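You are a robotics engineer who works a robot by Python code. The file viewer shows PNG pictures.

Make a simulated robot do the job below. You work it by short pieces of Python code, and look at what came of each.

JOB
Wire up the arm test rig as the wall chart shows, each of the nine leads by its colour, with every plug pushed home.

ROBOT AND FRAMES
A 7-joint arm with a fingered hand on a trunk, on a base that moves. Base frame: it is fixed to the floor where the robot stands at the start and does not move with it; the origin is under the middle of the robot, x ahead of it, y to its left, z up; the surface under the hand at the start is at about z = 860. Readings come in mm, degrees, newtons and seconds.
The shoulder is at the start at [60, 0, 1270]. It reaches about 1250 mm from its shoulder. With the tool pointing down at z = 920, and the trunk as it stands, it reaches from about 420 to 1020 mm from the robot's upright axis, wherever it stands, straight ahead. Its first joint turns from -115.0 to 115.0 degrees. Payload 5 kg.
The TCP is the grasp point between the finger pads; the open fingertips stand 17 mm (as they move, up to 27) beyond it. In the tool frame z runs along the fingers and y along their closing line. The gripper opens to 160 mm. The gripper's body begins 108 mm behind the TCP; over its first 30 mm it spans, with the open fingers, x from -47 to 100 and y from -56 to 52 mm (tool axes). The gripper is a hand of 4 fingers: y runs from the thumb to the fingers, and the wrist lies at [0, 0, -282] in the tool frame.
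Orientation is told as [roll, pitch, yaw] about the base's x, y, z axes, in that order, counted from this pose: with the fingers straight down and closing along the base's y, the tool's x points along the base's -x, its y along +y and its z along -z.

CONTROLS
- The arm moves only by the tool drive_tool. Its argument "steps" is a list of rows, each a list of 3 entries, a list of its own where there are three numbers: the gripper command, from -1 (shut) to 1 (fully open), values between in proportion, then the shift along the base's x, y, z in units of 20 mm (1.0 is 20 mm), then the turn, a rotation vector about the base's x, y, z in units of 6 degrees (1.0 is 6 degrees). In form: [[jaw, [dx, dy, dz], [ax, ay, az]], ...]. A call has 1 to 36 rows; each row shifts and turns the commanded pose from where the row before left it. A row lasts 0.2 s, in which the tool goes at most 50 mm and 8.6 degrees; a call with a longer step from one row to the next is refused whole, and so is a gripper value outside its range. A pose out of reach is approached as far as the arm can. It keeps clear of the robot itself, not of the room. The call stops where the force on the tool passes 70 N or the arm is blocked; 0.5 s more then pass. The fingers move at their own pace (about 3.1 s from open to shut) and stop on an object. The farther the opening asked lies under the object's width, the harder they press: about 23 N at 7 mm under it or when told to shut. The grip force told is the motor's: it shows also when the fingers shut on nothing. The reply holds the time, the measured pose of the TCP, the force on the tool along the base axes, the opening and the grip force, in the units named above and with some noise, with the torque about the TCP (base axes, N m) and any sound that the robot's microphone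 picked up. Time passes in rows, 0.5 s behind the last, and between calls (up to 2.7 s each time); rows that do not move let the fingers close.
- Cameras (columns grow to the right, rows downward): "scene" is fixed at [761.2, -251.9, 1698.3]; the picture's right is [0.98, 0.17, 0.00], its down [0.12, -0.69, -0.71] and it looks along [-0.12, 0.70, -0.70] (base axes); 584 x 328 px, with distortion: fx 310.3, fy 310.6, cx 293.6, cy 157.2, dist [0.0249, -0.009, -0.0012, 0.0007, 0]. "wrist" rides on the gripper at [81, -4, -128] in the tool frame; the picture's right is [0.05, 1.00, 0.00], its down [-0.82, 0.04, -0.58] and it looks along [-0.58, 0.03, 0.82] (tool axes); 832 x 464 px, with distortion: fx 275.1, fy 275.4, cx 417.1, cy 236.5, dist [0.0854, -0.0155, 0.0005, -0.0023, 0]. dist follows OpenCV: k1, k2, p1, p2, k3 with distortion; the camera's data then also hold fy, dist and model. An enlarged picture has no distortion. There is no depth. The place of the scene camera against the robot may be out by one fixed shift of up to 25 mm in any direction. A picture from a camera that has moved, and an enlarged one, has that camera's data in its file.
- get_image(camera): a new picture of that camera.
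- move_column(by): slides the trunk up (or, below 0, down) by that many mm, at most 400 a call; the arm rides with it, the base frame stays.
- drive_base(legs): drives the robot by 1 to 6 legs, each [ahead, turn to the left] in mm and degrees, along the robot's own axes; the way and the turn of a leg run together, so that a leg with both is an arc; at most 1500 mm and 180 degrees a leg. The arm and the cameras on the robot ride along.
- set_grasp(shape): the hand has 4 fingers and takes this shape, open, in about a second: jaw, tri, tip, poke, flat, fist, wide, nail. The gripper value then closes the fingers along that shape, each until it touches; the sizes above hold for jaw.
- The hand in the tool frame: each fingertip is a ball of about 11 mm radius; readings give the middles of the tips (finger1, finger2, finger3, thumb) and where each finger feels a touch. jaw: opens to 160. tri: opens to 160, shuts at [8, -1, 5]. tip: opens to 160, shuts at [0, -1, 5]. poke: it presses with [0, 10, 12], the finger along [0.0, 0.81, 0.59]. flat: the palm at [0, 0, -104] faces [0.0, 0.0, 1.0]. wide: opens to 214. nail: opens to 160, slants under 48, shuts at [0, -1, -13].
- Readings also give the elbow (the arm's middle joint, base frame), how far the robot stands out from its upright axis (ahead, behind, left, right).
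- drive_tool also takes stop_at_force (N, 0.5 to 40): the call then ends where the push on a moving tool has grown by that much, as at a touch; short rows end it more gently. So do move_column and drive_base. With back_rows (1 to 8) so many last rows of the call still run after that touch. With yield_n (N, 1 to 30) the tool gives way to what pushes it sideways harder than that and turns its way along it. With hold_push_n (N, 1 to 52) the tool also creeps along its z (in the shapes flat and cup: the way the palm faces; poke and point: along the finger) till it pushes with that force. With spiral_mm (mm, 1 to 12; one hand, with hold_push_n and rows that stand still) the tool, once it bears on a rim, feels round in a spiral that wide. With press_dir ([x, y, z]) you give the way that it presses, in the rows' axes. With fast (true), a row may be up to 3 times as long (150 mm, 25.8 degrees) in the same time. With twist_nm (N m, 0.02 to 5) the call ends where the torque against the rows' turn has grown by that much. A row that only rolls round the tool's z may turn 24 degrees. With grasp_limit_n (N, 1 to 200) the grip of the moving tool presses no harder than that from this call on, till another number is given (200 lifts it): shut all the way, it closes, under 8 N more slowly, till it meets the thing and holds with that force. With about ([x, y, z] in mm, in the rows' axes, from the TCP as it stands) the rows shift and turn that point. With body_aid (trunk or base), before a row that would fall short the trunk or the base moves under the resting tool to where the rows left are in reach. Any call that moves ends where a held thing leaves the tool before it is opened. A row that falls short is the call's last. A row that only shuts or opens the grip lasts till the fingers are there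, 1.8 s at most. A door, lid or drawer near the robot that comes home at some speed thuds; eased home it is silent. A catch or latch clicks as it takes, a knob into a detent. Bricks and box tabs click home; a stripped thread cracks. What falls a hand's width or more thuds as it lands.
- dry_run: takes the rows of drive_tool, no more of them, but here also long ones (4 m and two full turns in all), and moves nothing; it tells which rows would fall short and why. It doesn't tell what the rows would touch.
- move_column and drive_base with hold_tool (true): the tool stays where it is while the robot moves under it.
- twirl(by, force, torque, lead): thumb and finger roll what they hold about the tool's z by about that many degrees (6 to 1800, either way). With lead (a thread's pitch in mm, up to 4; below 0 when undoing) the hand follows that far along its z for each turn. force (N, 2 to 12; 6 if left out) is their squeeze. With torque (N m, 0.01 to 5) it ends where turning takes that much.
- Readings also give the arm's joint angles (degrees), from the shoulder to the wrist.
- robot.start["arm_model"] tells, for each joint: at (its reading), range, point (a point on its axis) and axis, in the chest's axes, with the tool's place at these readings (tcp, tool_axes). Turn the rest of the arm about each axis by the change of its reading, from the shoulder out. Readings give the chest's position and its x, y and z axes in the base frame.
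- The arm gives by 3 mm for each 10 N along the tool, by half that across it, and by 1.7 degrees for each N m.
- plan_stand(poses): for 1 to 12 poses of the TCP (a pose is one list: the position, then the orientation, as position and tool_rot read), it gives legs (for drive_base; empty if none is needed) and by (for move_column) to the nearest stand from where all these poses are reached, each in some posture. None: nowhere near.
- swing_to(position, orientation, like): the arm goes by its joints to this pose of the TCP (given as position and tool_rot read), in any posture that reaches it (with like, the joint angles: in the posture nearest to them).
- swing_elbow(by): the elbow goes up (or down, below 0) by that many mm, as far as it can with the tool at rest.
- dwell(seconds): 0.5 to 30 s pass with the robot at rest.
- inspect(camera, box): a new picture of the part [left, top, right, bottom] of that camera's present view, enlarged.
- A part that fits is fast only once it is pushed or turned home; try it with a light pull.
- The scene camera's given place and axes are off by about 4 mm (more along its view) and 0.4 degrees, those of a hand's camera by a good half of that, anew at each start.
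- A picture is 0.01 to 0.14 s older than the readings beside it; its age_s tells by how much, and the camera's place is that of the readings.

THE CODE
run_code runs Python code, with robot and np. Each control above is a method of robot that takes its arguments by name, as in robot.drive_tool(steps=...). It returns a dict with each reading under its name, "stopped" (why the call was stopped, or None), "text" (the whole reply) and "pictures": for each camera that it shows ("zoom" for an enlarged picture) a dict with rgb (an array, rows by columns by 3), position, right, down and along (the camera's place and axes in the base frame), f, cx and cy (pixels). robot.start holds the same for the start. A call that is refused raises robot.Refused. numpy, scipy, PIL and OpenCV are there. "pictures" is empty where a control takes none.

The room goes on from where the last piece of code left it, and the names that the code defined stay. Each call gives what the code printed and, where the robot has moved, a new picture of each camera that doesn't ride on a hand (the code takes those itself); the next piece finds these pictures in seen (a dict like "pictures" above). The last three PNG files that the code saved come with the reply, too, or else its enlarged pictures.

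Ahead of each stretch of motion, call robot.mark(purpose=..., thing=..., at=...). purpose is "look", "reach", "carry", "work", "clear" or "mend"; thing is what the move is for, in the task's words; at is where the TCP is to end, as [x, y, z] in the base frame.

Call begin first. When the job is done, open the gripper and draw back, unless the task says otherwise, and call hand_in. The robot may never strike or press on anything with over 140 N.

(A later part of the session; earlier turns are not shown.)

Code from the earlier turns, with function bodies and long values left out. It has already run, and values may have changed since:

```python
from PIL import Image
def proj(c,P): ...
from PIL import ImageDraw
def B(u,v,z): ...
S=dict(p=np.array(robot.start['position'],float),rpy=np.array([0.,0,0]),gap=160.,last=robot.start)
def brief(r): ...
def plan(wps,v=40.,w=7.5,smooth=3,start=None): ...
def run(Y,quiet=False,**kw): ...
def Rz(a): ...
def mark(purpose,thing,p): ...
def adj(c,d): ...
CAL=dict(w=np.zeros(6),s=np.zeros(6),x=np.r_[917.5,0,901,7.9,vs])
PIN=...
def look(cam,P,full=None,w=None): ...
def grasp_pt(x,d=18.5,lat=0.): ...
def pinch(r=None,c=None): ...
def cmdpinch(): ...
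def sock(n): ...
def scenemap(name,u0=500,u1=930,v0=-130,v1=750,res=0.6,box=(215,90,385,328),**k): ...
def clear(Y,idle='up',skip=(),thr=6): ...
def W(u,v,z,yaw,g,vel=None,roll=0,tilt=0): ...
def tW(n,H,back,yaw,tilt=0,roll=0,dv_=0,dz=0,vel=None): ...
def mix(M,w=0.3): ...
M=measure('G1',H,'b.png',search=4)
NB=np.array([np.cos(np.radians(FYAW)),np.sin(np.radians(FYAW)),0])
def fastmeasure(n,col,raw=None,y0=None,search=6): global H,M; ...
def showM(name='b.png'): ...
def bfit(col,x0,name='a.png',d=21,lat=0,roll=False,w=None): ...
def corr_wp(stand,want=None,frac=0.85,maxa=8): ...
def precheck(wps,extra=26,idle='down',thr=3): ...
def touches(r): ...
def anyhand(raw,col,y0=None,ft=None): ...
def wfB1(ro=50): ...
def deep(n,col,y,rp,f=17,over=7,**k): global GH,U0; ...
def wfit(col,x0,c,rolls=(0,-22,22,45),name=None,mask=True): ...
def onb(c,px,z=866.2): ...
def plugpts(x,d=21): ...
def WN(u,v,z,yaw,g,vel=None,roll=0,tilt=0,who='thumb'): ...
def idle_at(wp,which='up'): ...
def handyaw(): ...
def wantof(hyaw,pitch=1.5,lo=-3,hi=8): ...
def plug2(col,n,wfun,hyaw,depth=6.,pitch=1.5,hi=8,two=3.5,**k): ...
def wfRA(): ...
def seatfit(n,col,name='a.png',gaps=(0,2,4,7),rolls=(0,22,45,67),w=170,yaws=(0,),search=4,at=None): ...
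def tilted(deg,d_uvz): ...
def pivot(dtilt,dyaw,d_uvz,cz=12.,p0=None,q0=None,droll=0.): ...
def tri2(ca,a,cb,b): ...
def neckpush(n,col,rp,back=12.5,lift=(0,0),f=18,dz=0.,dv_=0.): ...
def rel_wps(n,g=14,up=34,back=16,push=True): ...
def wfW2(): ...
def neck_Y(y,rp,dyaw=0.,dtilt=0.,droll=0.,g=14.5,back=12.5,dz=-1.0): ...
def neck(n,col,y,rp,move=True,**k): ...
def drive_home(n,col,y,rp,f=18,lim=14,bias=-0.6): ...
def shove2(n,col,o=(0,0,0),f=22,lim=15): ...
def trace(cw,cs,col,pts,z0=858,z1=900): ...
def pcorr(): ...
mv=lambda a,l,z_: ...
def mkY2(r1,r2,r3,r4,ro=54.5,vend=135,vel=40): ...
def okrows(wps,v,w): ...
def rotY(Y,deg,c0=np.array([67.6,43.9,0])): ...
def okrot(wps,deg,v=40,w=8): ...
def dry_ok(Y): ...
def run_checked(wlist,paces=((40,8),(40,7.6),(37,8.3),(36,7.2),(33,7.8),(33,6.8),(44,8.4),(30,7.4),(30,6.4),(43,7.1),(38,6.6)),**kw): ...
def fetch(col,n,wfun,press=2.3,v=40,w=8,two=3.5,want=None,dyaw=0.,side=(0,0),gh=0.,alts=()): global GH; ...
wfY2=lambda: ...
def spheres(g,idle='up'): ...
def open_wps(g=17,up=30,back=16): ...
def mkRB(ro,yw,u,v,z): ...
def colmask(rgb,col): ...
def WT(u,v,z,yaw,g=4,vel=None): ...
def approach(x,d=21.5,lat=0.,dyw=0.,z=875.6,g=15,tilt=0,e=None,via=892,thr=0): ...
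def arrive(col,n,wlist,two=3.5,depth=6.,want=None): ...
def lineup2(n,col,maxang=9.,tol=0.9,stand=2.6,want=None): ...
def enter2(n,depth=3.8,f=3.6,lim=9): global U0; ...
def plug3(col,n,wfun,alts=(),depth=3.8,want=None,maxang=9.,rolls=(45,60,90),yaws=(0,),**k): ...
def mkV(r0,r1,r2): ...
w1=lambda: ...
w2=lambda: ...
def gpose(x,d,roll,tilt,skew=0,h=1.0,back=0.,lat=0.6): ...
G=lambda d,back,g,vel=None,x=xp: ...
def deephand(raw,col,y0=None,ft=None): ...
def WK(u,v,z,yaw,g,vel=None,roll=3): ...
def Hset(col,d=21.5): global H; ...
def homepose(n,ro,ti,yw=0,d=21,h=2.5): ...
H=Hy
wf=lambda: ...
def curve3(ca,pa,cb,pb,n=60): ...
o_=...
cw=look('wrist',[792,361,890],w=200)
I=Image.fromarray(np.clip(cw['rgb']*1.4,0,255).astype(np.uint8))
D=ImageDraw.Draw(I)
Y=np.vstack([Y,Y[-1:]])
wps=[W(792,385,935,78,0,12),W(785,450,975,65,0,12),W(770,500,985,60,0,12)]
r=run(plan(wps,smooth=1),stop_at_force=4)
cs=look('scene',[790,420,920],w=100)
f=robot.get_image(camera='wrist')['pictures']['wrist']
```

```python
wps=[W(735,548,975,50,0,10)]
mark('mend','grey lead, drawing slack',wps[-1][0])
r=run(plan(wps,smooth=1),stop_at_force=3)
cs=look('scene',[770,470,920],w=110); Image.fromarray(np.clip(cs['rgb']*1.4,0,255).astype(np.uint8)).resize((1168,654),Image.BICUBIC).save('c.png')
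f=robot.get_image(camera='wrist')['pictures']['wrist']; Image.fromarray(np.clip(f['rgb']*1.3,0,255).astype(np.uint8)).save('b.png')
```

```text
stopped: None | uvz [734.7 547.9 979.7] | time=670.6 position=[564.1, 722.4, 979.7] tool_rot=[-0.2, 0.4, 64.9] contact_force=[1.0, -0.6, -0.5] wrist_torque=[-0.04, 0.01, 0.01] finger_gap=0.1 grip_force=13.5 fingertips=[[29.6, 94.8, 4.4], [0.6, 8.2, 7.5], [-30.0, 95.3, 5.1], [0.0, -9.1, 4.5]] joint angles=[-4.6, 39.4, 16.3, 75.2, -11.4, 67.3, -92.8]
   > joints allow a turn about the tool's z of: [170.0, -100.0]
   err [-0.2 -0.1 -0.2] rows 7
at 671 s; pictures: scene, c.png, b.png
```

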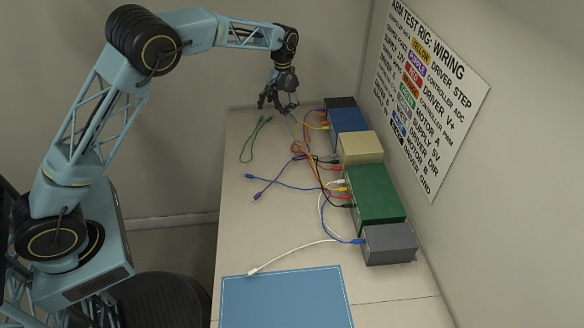

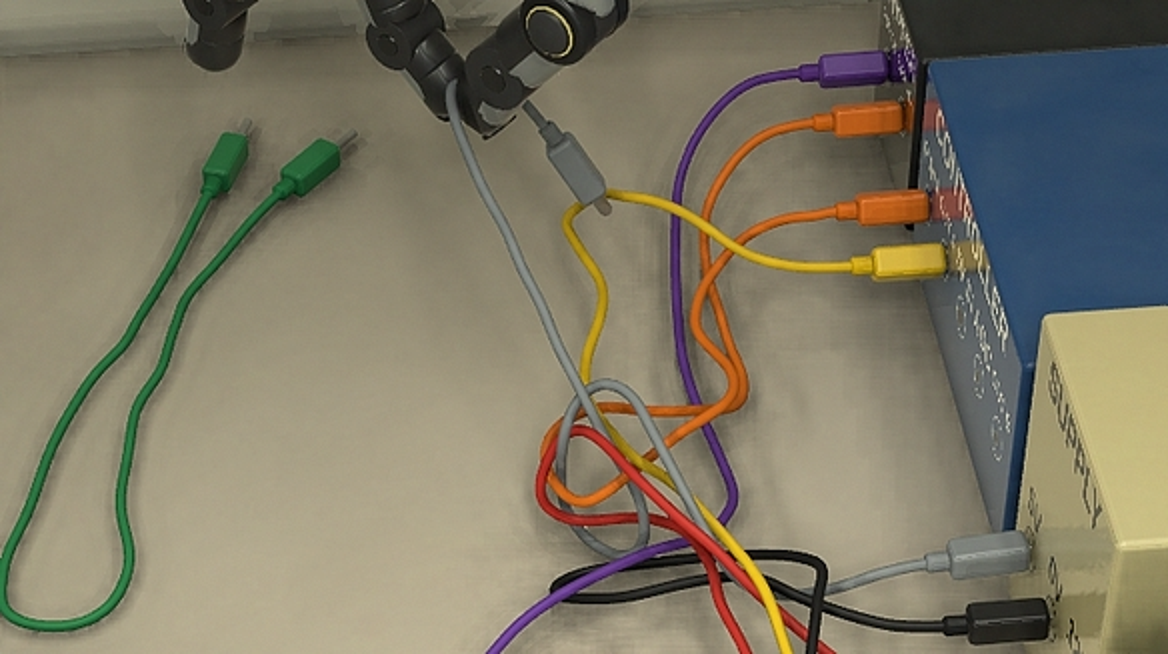

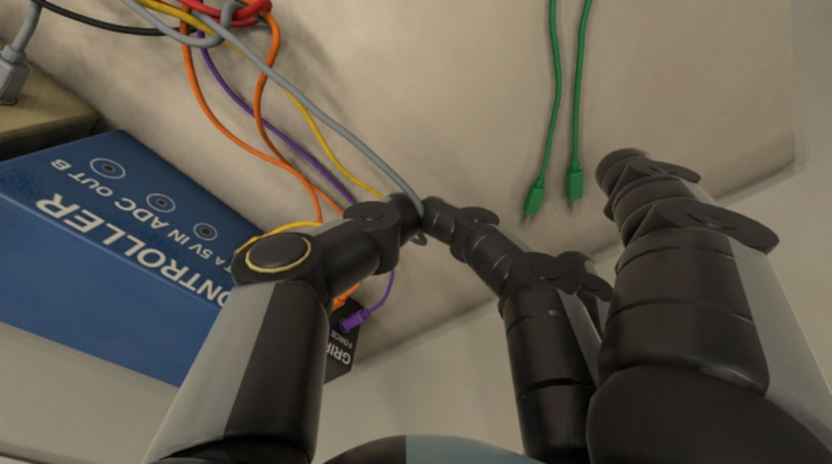

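```python
cw=adj(f,CAL['w']); print(tri2(cs,(605/2,208/2),cw,(421,240)))
for nm_,px in (('yellow corner',(570,215)),('yellow',(602,295)),('yellow',(588,370)),('green pin',(355,135)),('green boot',(280,192))): print(nm_,onb(cs,(px[0]/2,px[1]/2),864).round(0))
```

```text
(array([793.7, 633.2, 847.2]), np.float64(0.3))
yellow corner [777. 609. 864.]
yellow [785. 557. 864.]
yellow [775. 513. 864.]
green pin [693. 672. 864.]
green boot [661. 636. 864.]
at 671 s; pictures: none, as the robot has not moved
```

```python
wps=[W(706,548,945,48,0,12),W(690,540,915,48,0,10),W(674,526,890,48,0,9)]
Y=plan(wps,smooth=2); ok=dry_ok(Y); print(ok)
mark('carry','grey plug, laid on the free bench with slack',wps[-1][0])
r=run(Y,quiet=True); print(r['contact_force'])
wps=[W(674,526,890,48,30),W(674,526,890,48,31,1),W(680,532,925,48,30,16)]
Y=plan(wps[:1],smooth=1); Y=np.vstack([Y,Y[-1:],plan(wps[2:],smooth=2,start=wps[0])[1:]])
mark('clear','grey lead',wps[-1][0]); r=run(Y,grasp_limit_n=9)
T=scenemap('a.png',u0=560,u1=930,v0=200,v1=720,res=0.45)
f=robot.get_image(camera='wrist')['pictures']['wrist']; Image.fromarray(np.clip(f['rgb']*1.3,0,255).astype(np.uint8)).save('b.png')
```

```text
True
[0.8, -0.2, 0.7]
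stopped: None | uvz [679.5 534.5 928.4] | time=677.2 position=[514.4, 694.9, 928.4] tool_rot=[-0.2, 0.3, 62.8] contact_force=[0.0, 0.4, -0.7] wrist_torque=[0.02, -0.01, 0.02] finger_gap=29.8 grip_force=0.0 fingertips=[[30.3, 123.4, -15.7], [-0.4, 25.2, 6.0], [-30.5, 124.7, -15.6], [-0.3, -28.2, 4.6]] joint angles=[-5.3, 36.0, 16.2, 88.1, -11.4, 57.8, -87.7]
   > joints allow a turn about the tool's z of: [130.0, -120.0]
   err [-1.1  2.3 -1.5] rows 8
at 677 s; pictures: scene, a.png, b.png
```

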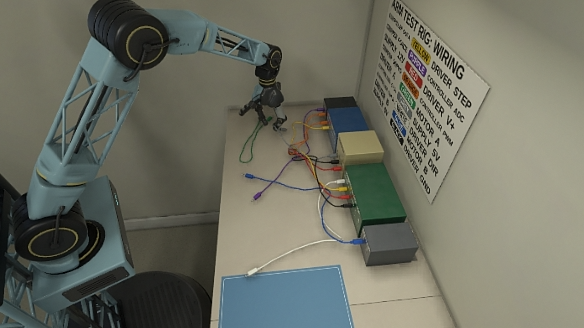

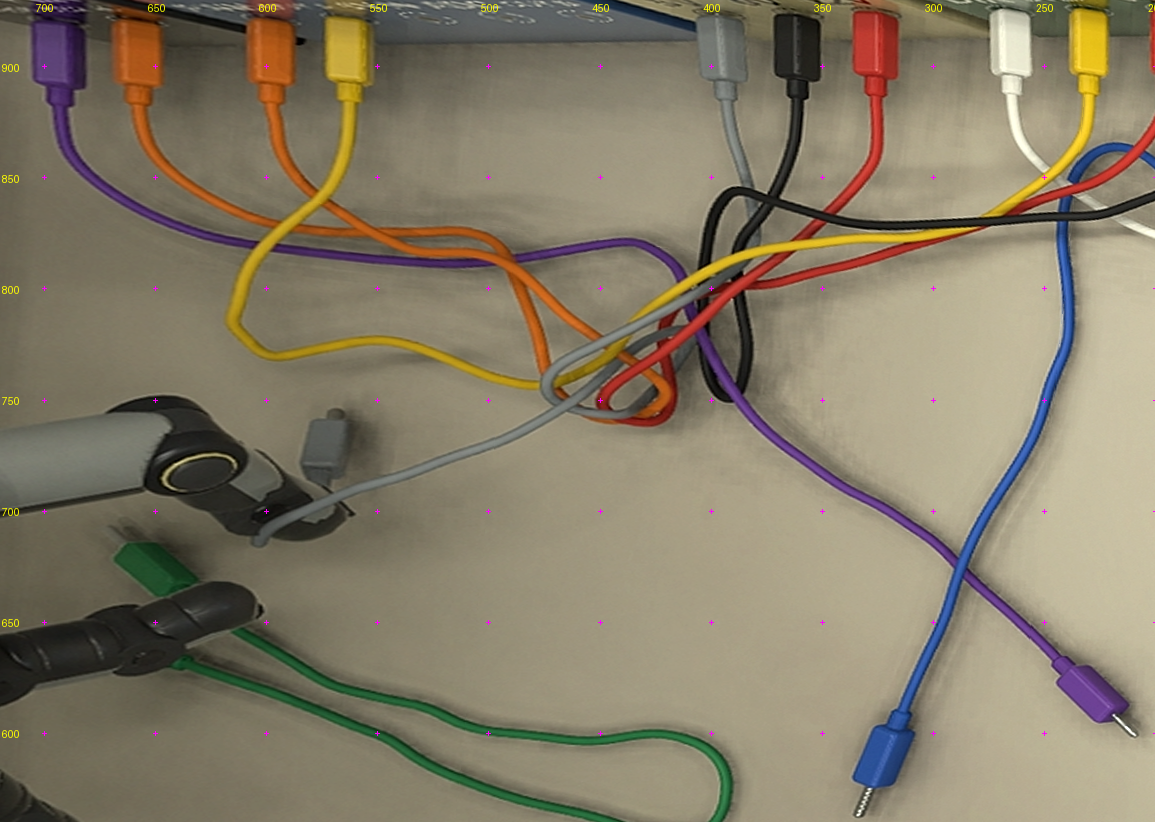

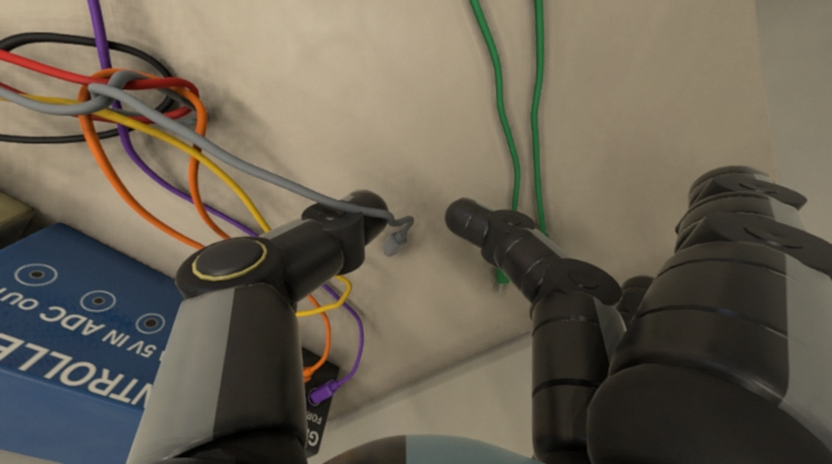

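```python
R_=Rz(48); p0=S['p'].copy(); q0=S['rpy'].copy()
wps=[(p0+mv(2,-6,-36),q0,42,12),(p0+mv(6,-18,-42),q0,60,8),(p0+mv(8,-22,-30),q0,62,8)]
mark('mend','grey lead, off the thumb',wps[-1][0]); r=run(plan(wps,smooth=1))
f=robot.get_image(camera='wrist')['pictures']['wrist']; Image.fromarray(np.clip(f['rgb']*1.3,0,255).astype(np.uint8)).save('b.png')
cs=look('scene',[700,545,885],w=70); Image.fromarray(np.clip(cs['rgb']*1.4,0,255).astype(np.uint8)).resize((1168,654),Image.BICUBIC).save('c.png')
```

```text
stopped: None | uvz [701.4 524.1 899.5] | time=679.1 position=[538.2, 690.6, 899.5] tool_rot=[-0.2, 0.3, 63.0] contact_force=[0.2, 0.7, 0.1] wrist_torque=[-0.03, -0.01, -0.03] finger_gap=59.4 grip_force=0.1 fingertips=[[30.3, 123.4, -15.7], [-0.4, 41.2, 8.1], [-30.5, 124.7, -15.6], [0.1, -43.1, 4.4]] joint angles=[-4.0, 38.7, 15.9, 87.2, -12.1, 56.1, -89.1]
   > joints allow a turn about the tool's z of: [140.0, -110.0]
   err [-0.6  0.8 -0.4] rows 7
at 679 s; pictures: scene, b.png, c.png
```

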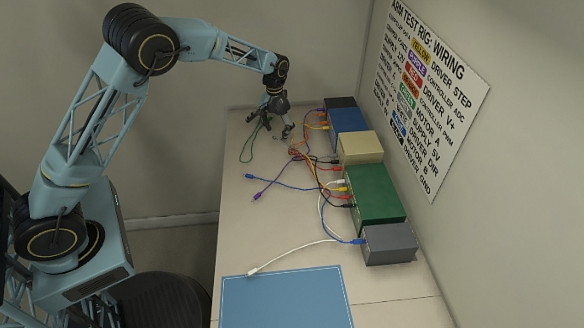

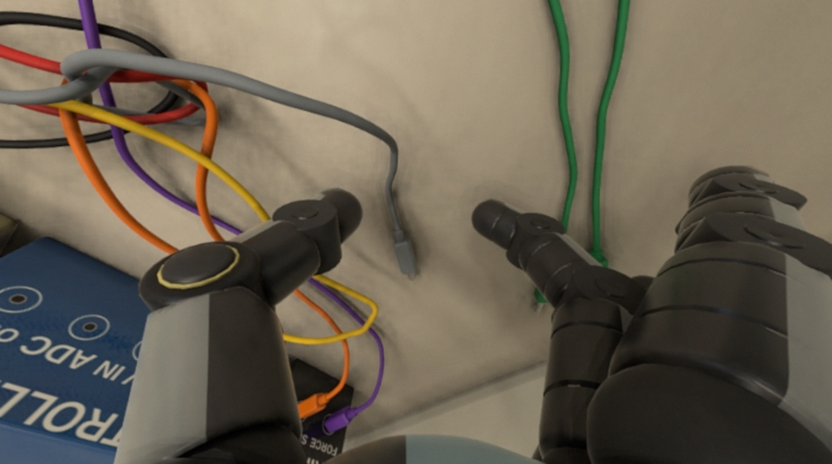

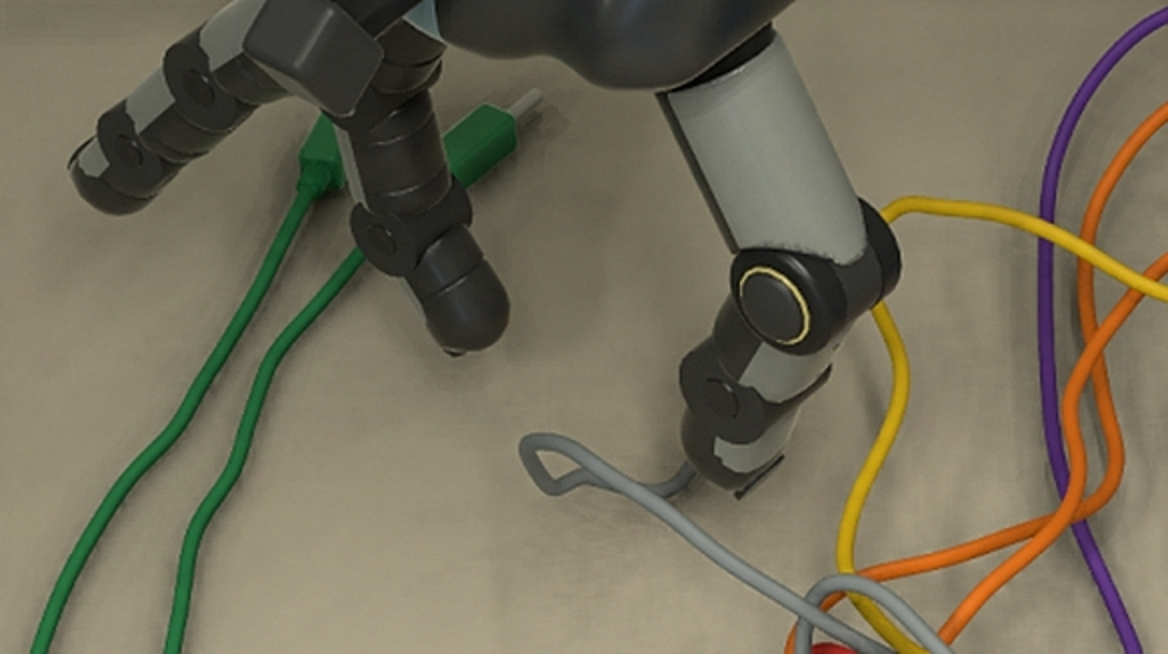

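```python
cw=adj(f,CAL['w']); A_=onb(cw,(408,271)); B_=onb(cw,(398,232)); print(A_,B_); yw=np.degrees(np.arctan2(*(A_-B_)[[1,0]]))
x,off,dy,cw=bfit('grey',np.r_[A_[:2],866.2,yw,0,0],'a.png',d=21.5,roll=True,w=140)
```

```text
[748.98208179 569.00074736 866.2       ] [731.31439721 537.46803146 866.2       ]
bench fit grey [ 7.465e+02  5.678e+02  8.665e+02  6.260e+01  2.000e-01 -2.600e+00] good 0.23 off [33.  24.2] = ahead/left [ 36.7 -18.2] dyaw 15.1 pinch [703.7 524.4 895.6]
at 679 s; pictures: a.png
```

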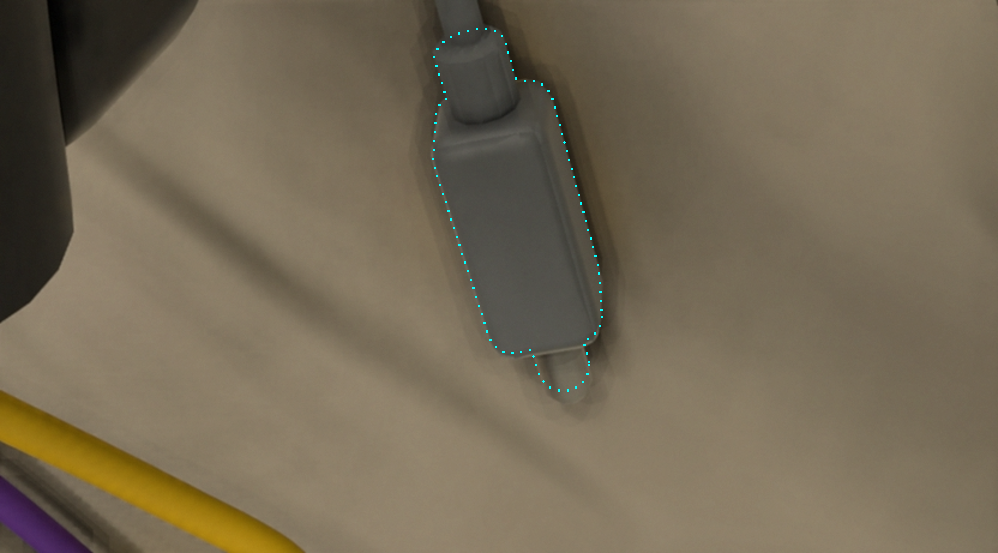

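```python
def land(col,x,tilt=0.,lat=1.0,via=890,pre=(),name='a.png'):
    """down round a flat plug, one look on the way, nails onto the bench"""
    global cw
    wps=list(pre)+approach(x,d=21.5,lat=lat,z=877.5,tilt=tilt,via=via); mark('reach',f'{col} plug',wps[-1][0]+[0,0,-3])
    r=run(plan(wps,smooth=1),quiet=True,grasp_limit_n=9)
    x,off,dy,cw=bfit(col,x,None,d=21.5,lat=lat,w=200); z=pinch(c=cw)[2]
    if np.hypot(*off)>5 or abs(dy)>8: print('OFF, NOT LANDED'); bfit(col,x,name,d=21.5,lat=lat,w=200); return x
    q=S['rpy']+[0,0,dy*(abs(dy)>2)]
    r=run(plan([(S['p']+B(off[0]*0.9,off[1]*0.9,-1.2),q,15,2.2),(S['p']+B(off[0]*0.9,off[1]*0.9,871-z),q,15,2.5)],smooth=1),stop_at_force=2.5)
    x,off,dy,cw=bfit(col,x,name,d=21.5,lat=lat,w=200); return x
g_=grasp_pt(x,21.5)
x=land('grey',x,tilt=2,via=888,pre=[W(g_[0]-8,g_[1]-6,898,58,26,14,tilt=1)])
```

```text
bench fit grey [ 7.369e+02  5.634e+02  8.662e+02  7.700e+01  1.000e-01 -1.000e-01] good 0.11 off [-3.5 -6.6] = ahead/left [-7.2  2. ] dyaw 14.7 pinch [734.6 549.2 876.9]
OFF, NOT LANDED
bench fit grey [ 7.368e+02  5.630e+02  8.663e+02  7.740e+01  1.000e-01 -1.000e-01] good 0.10 off [-3.4 -7. ] = ahead/left [-7.6  1.8] dyaw 15.1 pinch [734.5 549.2 877. ]
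at 681 s; pictures: scene, a.png
```

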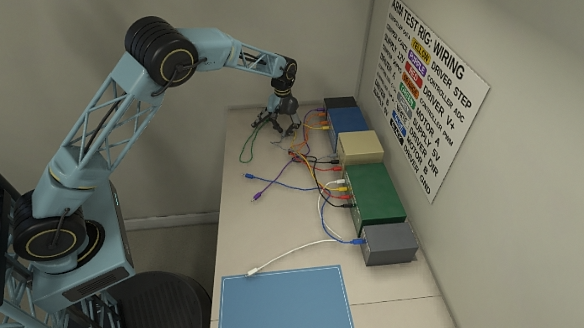

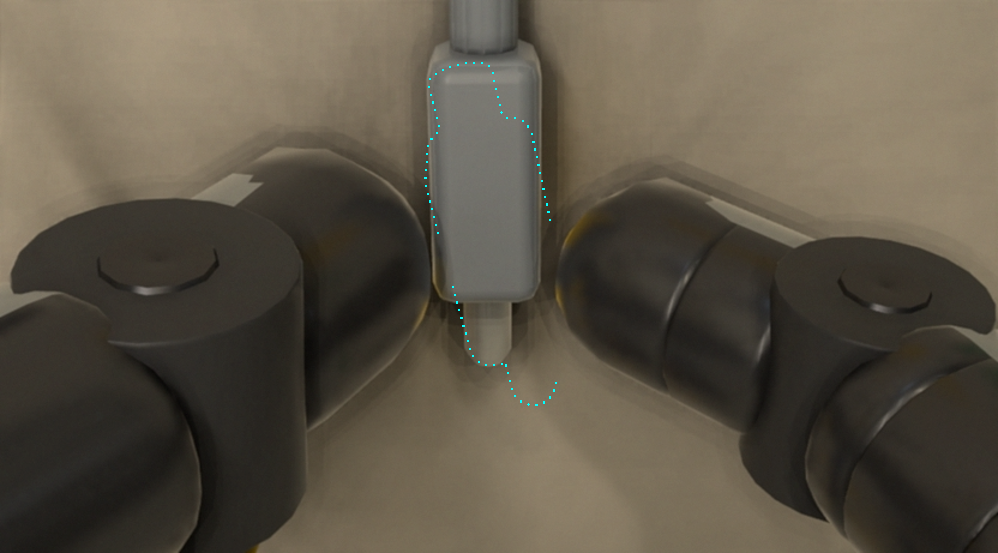

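```python
A_=onb(cw,(488/1.2,300/1.2),866.2); print(A_)
x,off,dy,cw=bfit('grey',np.r_[A_[:2],866.2,64,0,0],'a.png',d=21.5,lat=1.0,w=200)
f=robot.get_image(camera='wrist')['pictures']['wrist']; Image.fromarray(np.clip(f['rgb']*1.3,0,255).astype(np.uint8)).save('b.png')
```

```text
[745.40016544 561.59329454 866.2       ]
bench fit grey [744.5 560.  866.1  55.9  -0.    0. ] good 0.12 off [-2.9 -6.5] = ahead/left [-7.  -1.3] dyaw -6.5 pinch [734.5 549.2 877. ]
at 681 s; pictures: a.png, b.png
```

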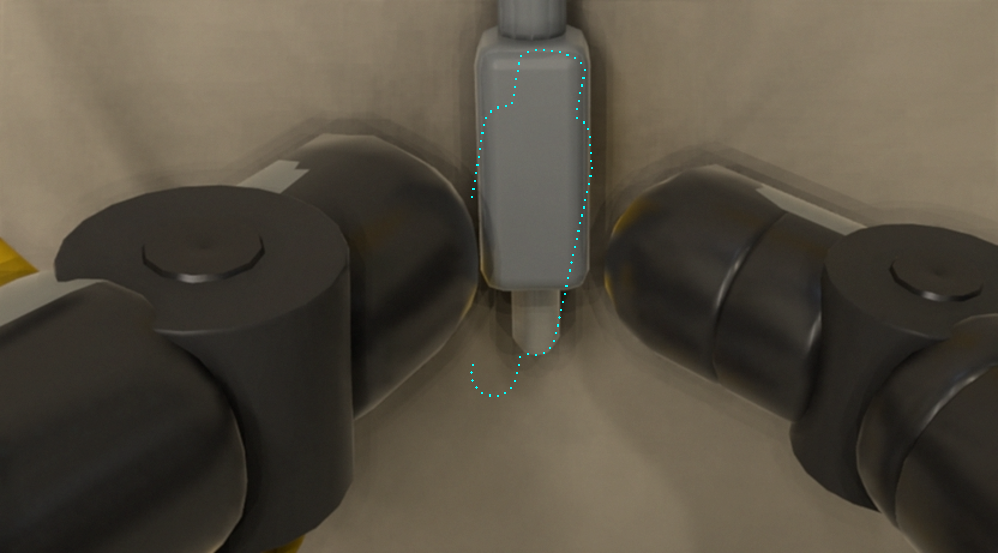

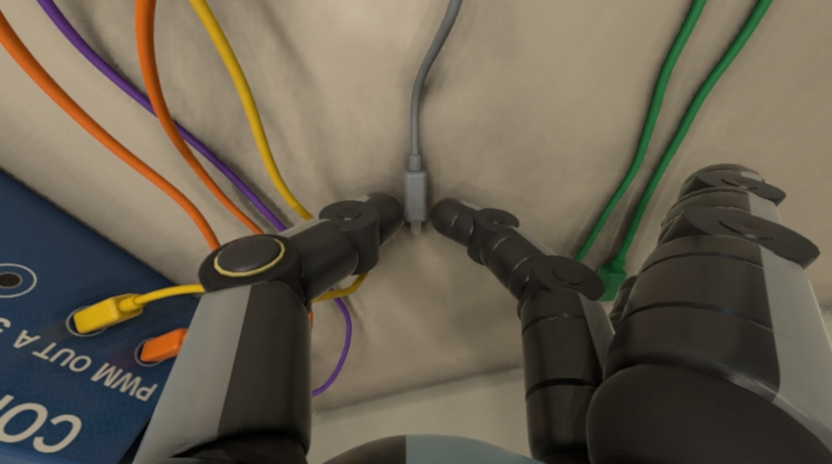

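```python
cf=adj(f,CAL['w']); A_=onb(cf,(416,221)); B_=onb(cf,(415,155)); print(A_,B_); yw=np.degrees(np.arctan2(*(A_-B_)[[1,0]]))
x,off,dy,cw=bfit('grey',np.r_[A_[:2],866.2,yw,0,0],'a.png',d=21.5,lat=1.0,w=200)
```

```text
[738.26472829 556.16878353 866.2       ] [722.27534241 519.97175411 866.2       ]
bench fit grey [7.366e+02 5.527e+02 8.667e+02 6.670e+01 1.000e-01 1.100e+00] good 0.29 off [ -7.3 -15.9] = ahead/left [-17.5   0.4] dyaw 4.3 pinch [734.5 549.2 877. ]
at 681 s; pictures: a.png
```

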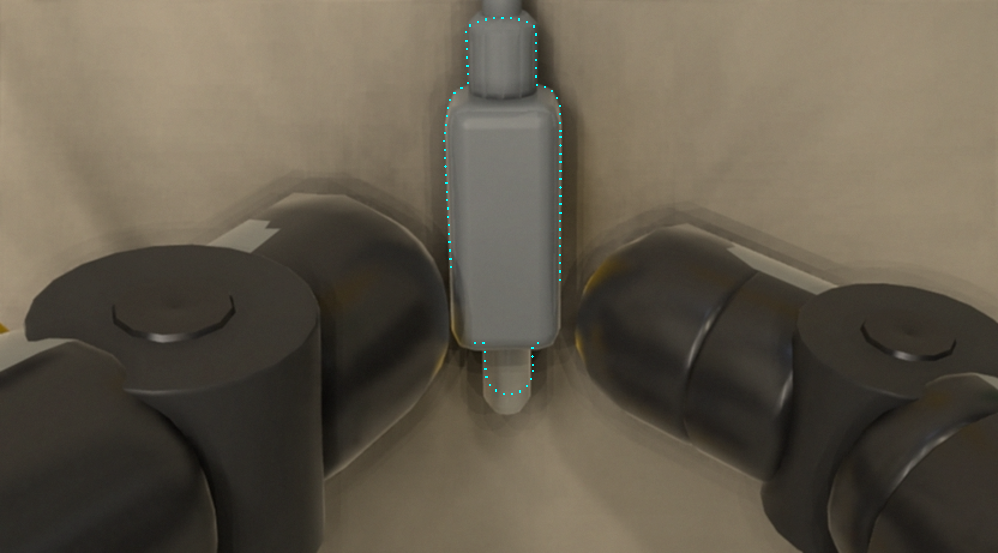

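```python
PIN['grey']=(11.0,2.8)
q=S['rpy']+[0,0,dy]
r=run(plan([(S['p']+B(off[0],off[1],0),q,15.5,6)],smooth=1),quiet=True)
x,off,dy,cw=bfit('grey',x,None,d=21.5,lat=1.0,w=200); z=pinch(c=cw)[2]
if np.hypot(*off)<5:
    r=run(plan([(S['p']+B(off[0]*0.9,off[1]*0.9,-0.8),q,15,2.2),(S['p']+B(off[0]*0.9,off[1]*0.9,871-z),q,15,2.5)],smooth=1),stop_at_force=2.5)
x,off,dy,cw=bfit('grey',x,'a.png',d=21.5,lat=1.0,w=200)
Hset('grey'); H['tip']=np.array([32.5,-0.6,-13.4])
wf=lambda:[W(735,528,915,58,0,18,tilt=2),W(770,505,935,28,0,26,roll=16,tilt=4),tW('5VIN',H,52,4,7,36,dv_=2,dz=28),tW('5VIN',H,20,0,7,42.5,dz=7,vel=16),tW('5VIN',H,7,0,7,42.5,vel=8)]
print(precheck(wf(),extra=10,thr=1))
```

```text
bench fit grey [7.367e+02 5.536e+02 8.671e+02 6.730e+01 1.000e-01 2.200e+00] good 0.26 off [ 0.9 -0.3] = ahead/left [ 0.1 -0.9] dyaw 0.6 pinch [726.6 534.4 877.1]
stopped: stopped in row 3: the force on the tool changed by as much as was asked; the commanded pose now lies on the row's line, as far along as the tool got | uvz [727.7 533.4 878.8] | time=683.7 position=[561.2, 706.5, 878.8] tool_rot=[0.0, -1.8, 81.9] contact_force=[-0.7, 1.6, 1.3] wrist_torque=[-0.01, -0.04, 0.0] finger_gap=14.4 grip_force=0.1 fingertips=[[30.2, 121.3, -13.0], [-0.5, 17.9, 7.4], [-30.6, 124.3, -15.0], [0.4, -20.3, 4.3]] joint angles=[-1.1, 42.1, 19.1, 84.6, -14.6, 54.2, -107.7]
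   > touch: [-, -, -, [8.6, -21.8, 19.1]]
   > joints allow a turn about the tool's z of: [170.0, -90.0]
   > stopped in row 3: the force on the tool changed by as much as was asked; the commanded pose now lies on the row's line, as far along as the tool got
   err [0. 0. 0.] rows 3
bench fit grey [738.1 552.2 867.1  66.9   0.    2.3] good 0.32 off [-1.1 -0.6] = ahead/left [-0.9  0.8] dyaw 0.3 pinch [729.8 533.4 874.3]
clear: {'controller': (6.7, 'idle', 16)} of 17
18 rows
True
at 684 s; pictures: scene, a.png
```

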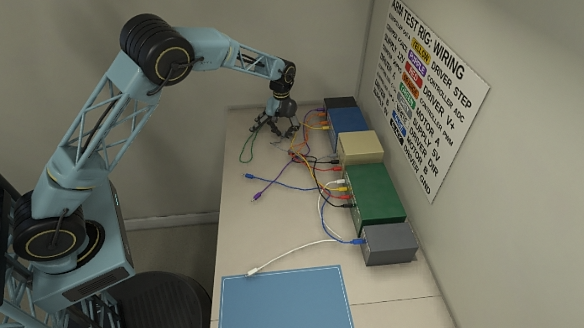

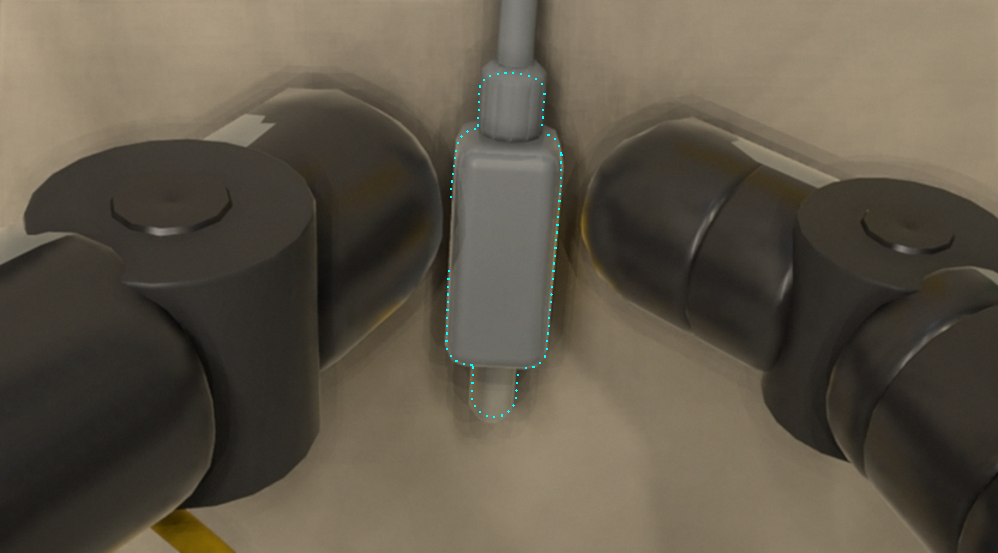

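```python
y,rp=plug3('grey','5VIN',wf,depth=4.0,rolls=(42,60,85),press=3.3,maxang=10)
```

```text
lifted: t 685.8 stopped None gap 12.7 grip 9.4 [[29.8, 100.4, 3.2], [-0.4, 13.1, 5.6], [-30.0, 104.4, 0.0], [0.1, -17.2, 2.6]] [None, [-0.2, 5.5, 4.2], None, [-0.5, -7.3, 4.9]]
pace 40 8 17
carried: t 689.7 stopped None gap 12.7 grip 9.0 force [-0.3  0.4 -0.6] [None, [-0.5, 5.1, 5.3], None, [0.3, -7.2, 5.3]] [[29.5, 94.4, 4.7], [-0.4, 13.1, 5.6], [-29.5, 93.9, 4.3], [0.1, -17.2, 2.6]]
in hand: d 21.1 lat -0.86 yaw -0.8 pitch 1.6 z -13.0 roll -1.1 good [0.24, 0.19, 0.17, 0.23, 0.21] tip [ 32.2  -1.3 -12.1]
ring [912.6 488.6 900.6] R 7.67 score 53 | by ring [6.96 2.99 1.14] by plane [6.51 2.69 1.43] | axis yaw -6.2 pitch 5.8 | 0.43s
MEASURE DOUBTFUL
stopped: None | uvz [872.3 480.5 906. ] | time=689.7 position=[714.6, 693.7, 906.0] tool_rot=[42.5, -5.1, 11.3] contact_force=[-0.4, 0.3, -0.6] wrist_torque=[0.04, 0.03, -0.03] finger_gap=12.7 grip_force=9.0 fingertips=[[29.5, 94.4, 4.7], [-0.4, 13.1, 5.6], [-29.5, 93.9, 4.3], [0.1, -17.2, 2.6]] joint angles=[26.7, 46.9, 31.5, 87.6, 29.1, 32.5, -93.6]
   > touch: [-, [-0.5, 5.1, 5.3], -, [0.3, -7.2, 5.3]]
   > joints allow a turn about the tool's z of: [290.0, 0.0]
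at 690 s; pictures: scene, b.png, a.png
```

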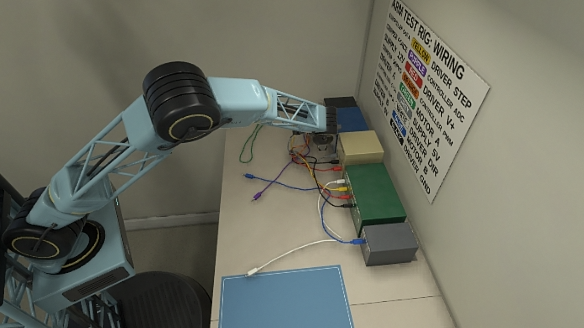

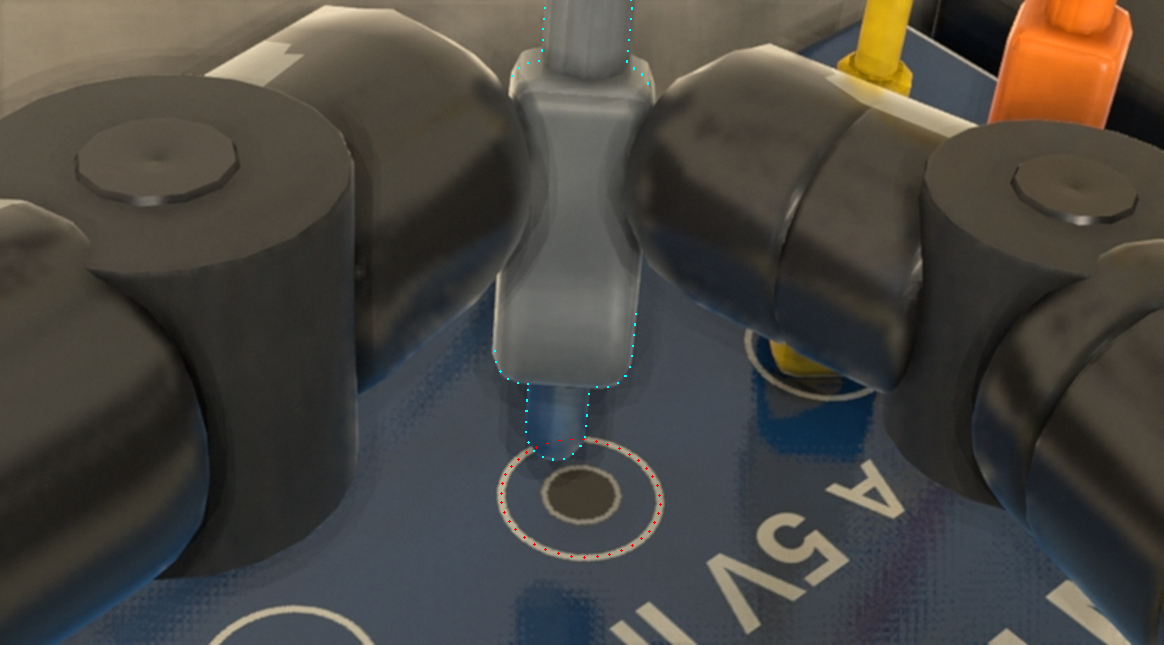

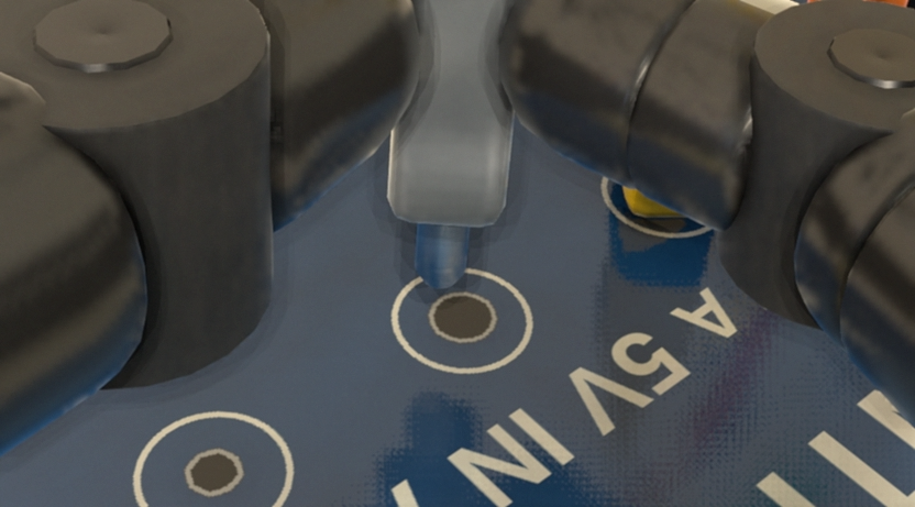

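```python
def greyhand(raw,col,y0=None,ft=None):
    h=anyhand(raw,col,y0,ft); h['good']+=0.2; return h
fasthand=greyhand
p,q=corr_wp(3.0,NB,frac=0.25,maxa=2.2); r=run(plan([(p,q,0)],v=4.0,w=4,smooth=1),quiet=True)
ok=fastmeasure('5VIN','grey',y0=H['y'],search=4) and lineup2('5VIN','grey',maxang=10,tol=1.0)
if ok:
    enter2('5VIN',4.2); brief(S['last'])
    y,rp=seatfit('5VIN','grey',gaps=(6,8,10),rolls=(42,60,85),yaws=(0,-4),search=5)
showM('b.png')
```

```text
in hand: d 21.1 lat -0.82 yaw -0.9 pitch 1.8 z -13.0 roll -0.7 good [0.29] tip [ 32.2  -1.3 -12. ]
ring [912.6 489.4 900.7] R 7.76 score 49 | by ring [ 1.2  -0.05  0.26] by plane [ 2.37  0.79 -0.59] | axis yaw -5.1 pitch 4.7 | 0.18s
enter: t 691.7 stopped None depth 3.1 force [ 0.8 -0.2 -0.2] torque [0.02, -0.03, 0.02] gap 12.7
stopped: None | uvz [882.4 482.8 908.7] | time=691.7 position=[723.7, 698.5, 908.7] tool_rot=[42.6, -3.8, 12.7] contact_force=[0.8, 0.0, -0.2] wrist_torque=[0.02, -0.03, 0.02] finger_gap=12.7 grip_force=8.8 fingertips=[[29.5, 94.4, 4.7], [-0.4, 13.1, 5.6], [-29.5, 93.9, 4.3], [0.1, -17.2, 2.6]] joint angles=[25.8, 48.3, 30.6, 84.1, 28.0, 36.3, -92.5]
   > touch: [-, [-0.2, 4.8, 4.9], -, [-0.4, -7.4, 5.0]]
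   > joints allow a turn about the tool's z of: [290.0, -10.0]
seat 5VIN ring [912.6 487.9 900.7] 36 | gap 8.9 yaw -1.7 pitch 1.2 roll 45 good 0.26 | rear - pinch [-7.1  3.  -4.5]
at 692 s; pictures: scene, a.png, b.png
```

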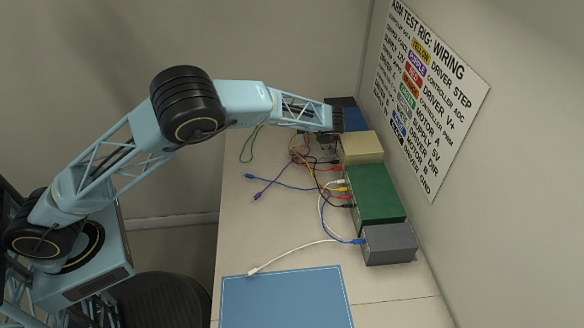

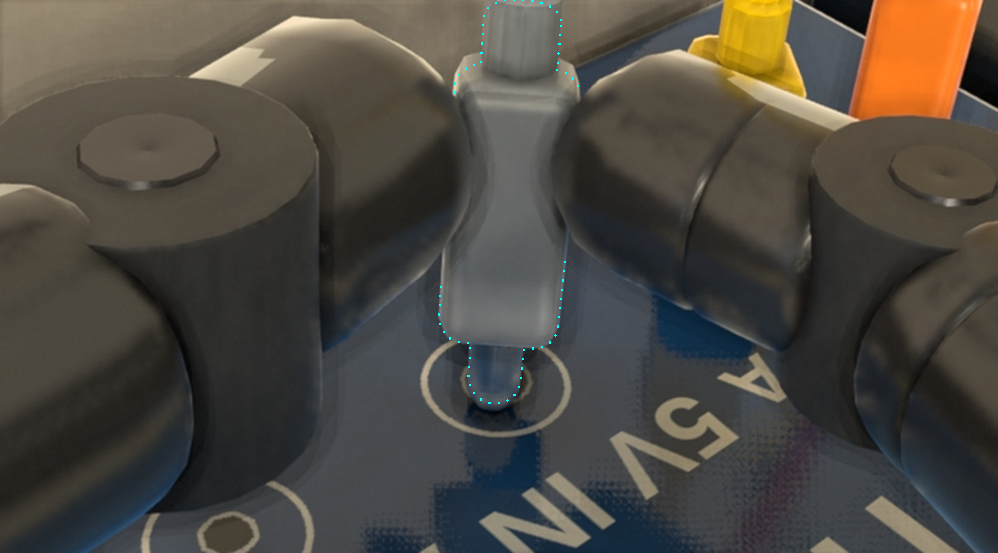

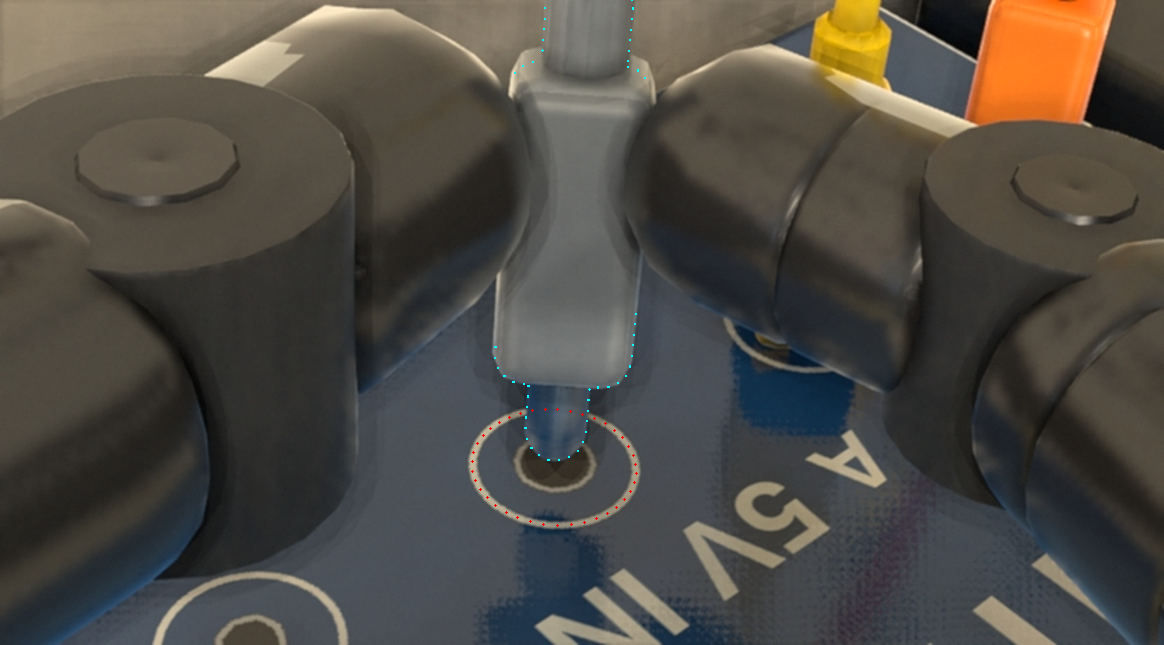

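```python
p,q=pivot(1.5,0,NB*3.0); clear([np.r_[p,q,12]],'down',thr=8)
r=run(plan([(p,q,0,1.5)],smooth=1,w=2),stop_at_force=2.6,grasp_limit_n=9)
y,rp=seatfit('5VIN','grey',gaps=(4,6,8),rolls=(42,60,85),yaws=(0,-4),search=5)
```

```text
clear: {'supply': (3.0, 'palm', 0), 'controller': (5.2, 'idle', 0), 'plug OUTA': (5.8, 'nail', 0)} of 1
stopped: stopped in row 2: the force on the tool changed by as much as was asked; the commanded pose now lies on the row's line, as far along as the tool got | uvz [883.4 483.  909.3] | time=692.8 position=[724.6, 699.0, 909.3] tool_rot=[42.5, -4.0, 12.5] contact_force=[-2.2, -0.8, -0.8] wrist_torque=[-0.03, 0.04, 0.04] finger_gap=12.7 grip_force=8.6 fingertips=[[29.5, 94.4, 4.7], [-0.4, 13.1, 5.6], [-29.5, 93.9, 4.3], [0.1, -17.2, 2.6]] joint angles=[25.2, 47.9, 29.6, 84.2, 29.2, 36.2, -93.2]
   > touch: [-, [-0.4, 5.0, 5.1], -, [0.1, -6.8, 5.3]]
   > joints allow a turn about the tool's z of: [290.0, -10.0]
   > stopped in row 2: the force on the tool changed by as much as was asked; the commanded pose now lies on the row's line, as far along as the tool got
   err [0. 0. 0.] rows 2
seat 5VIN ring [912.6 489.7 898.2] 37 | gap 8.4 yaw -2.2 pitch 1.1 roll 43 good 0.30 | rear - pinch [-6.1  4.  -5.7]
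at 693 s; pictures: scene, a.png
```

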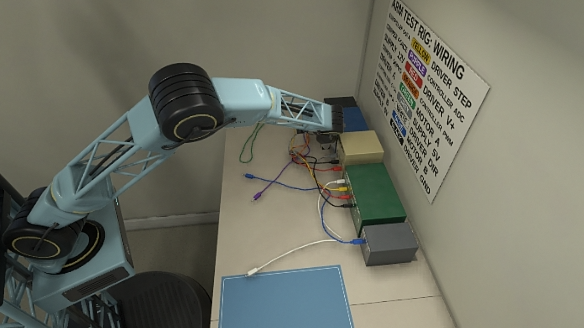

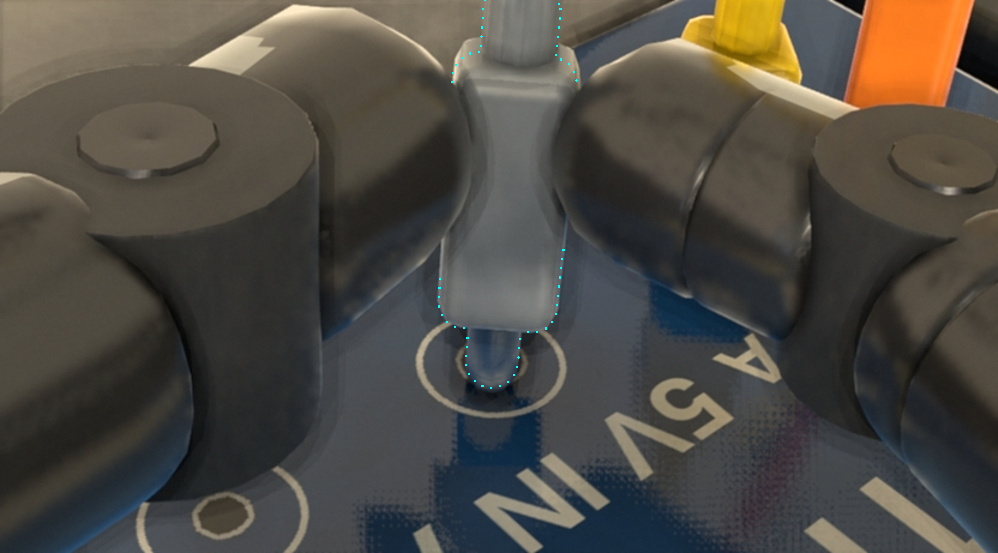

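```python
r=run(plan([(S['p']+B(1.6,0,0),S['rpy'],0,0.8)],smooth=1,w=2),stop_at_force=2.0,grasp_limit_n=9)
y,rp=seatfit('5VIN','grey',gaps=(4,6,8),rolls=(42,60,85),yaws=(0,-4),search=5)
```

```text
stopped: None | uvz [883.3 484.3 908.1] | time=693.4 position=[724.2, 700.2, 908.1] tool_rot=[42.5, -3.9, 12.6] contact_force=[-2.0, -0.8, -0.6] wrist_torque=[0.01, 0.02, 0.03] finger_gap=12.6 grip_force=9.1 fingertips=[[29.5, 94.4, 4.7], [-0.4, 13.1, 5.6], [-29.5, 93.9, 4.3], [0.1, -17.2, 2.6]] joint angles=[25.2, 48.1, 29.5, 83.9, 29.1, 36.4, -93.1]
   > touch: [-, [0.3, 4.3, 5.7], -, [0.5, -7.4, 4.7]]
   > joints allow a turn about the tool's z of: [290.0, -10.0]
   err [-1.9  0.8 -1.2] rows 2
seat 5VIN ring [912.6 489.8 899.9] 37 | gap 10.0 yaw -0.4 pitch 0.1 roll 44 good 0.31 | rear - pinch [-9.4  2.8 -4.4]
at 693 s; pictures: scene, a.png
```

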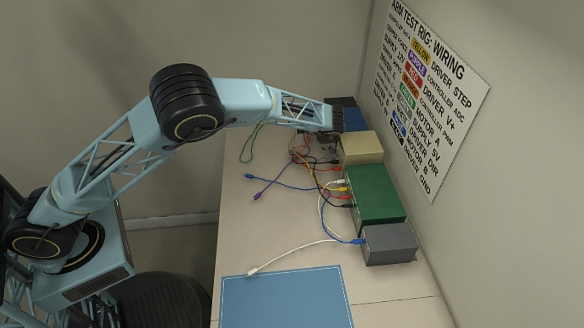

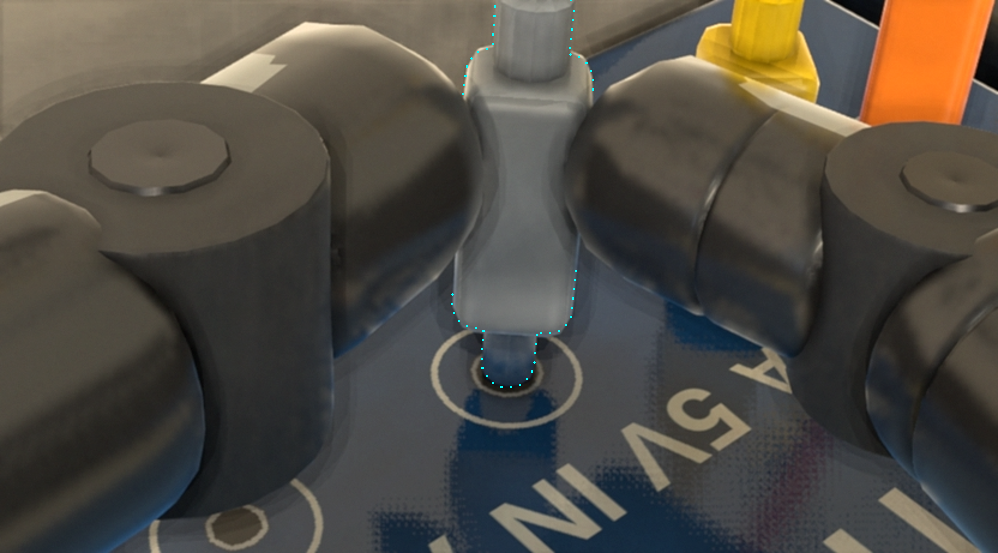

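```python
fastmeasure('5VIN','grey',y0=H['y'],search=4); print(mix(M))
c=look('wrist',sock('5VIN')+[-4,0,0],w=60); Image.fromarray(np.clip(c['rgb']*1.4,0,255).astype(np.uint8)).save('a.png')
cs=look('scene',sock('5VIN')+[-14,0,0],w=30); Image.fromarray(np.clip(cs['rgb']*1.4,0,255).astype(np.uint8)).save('b.png')
```

```text
in hand: d 18.8 lat -0.81 yaw -0.5 pitch 1.3 z -13.0 roll 2.7 good [0.33] tip [ 29.9  -1.1 -12.3]
ring [912.6 489.8 899.9] R 7.74 score 38 | by ring [-3.26 -0.43  0.27] by plane [-2.6   0.07 -0.23] | axis yaw -4.6 pitch 4.5 | 0.18s
[-2.79399415 -0.08208573 -0.08210065]
at 693 s; pictures: a.png, b.png
```

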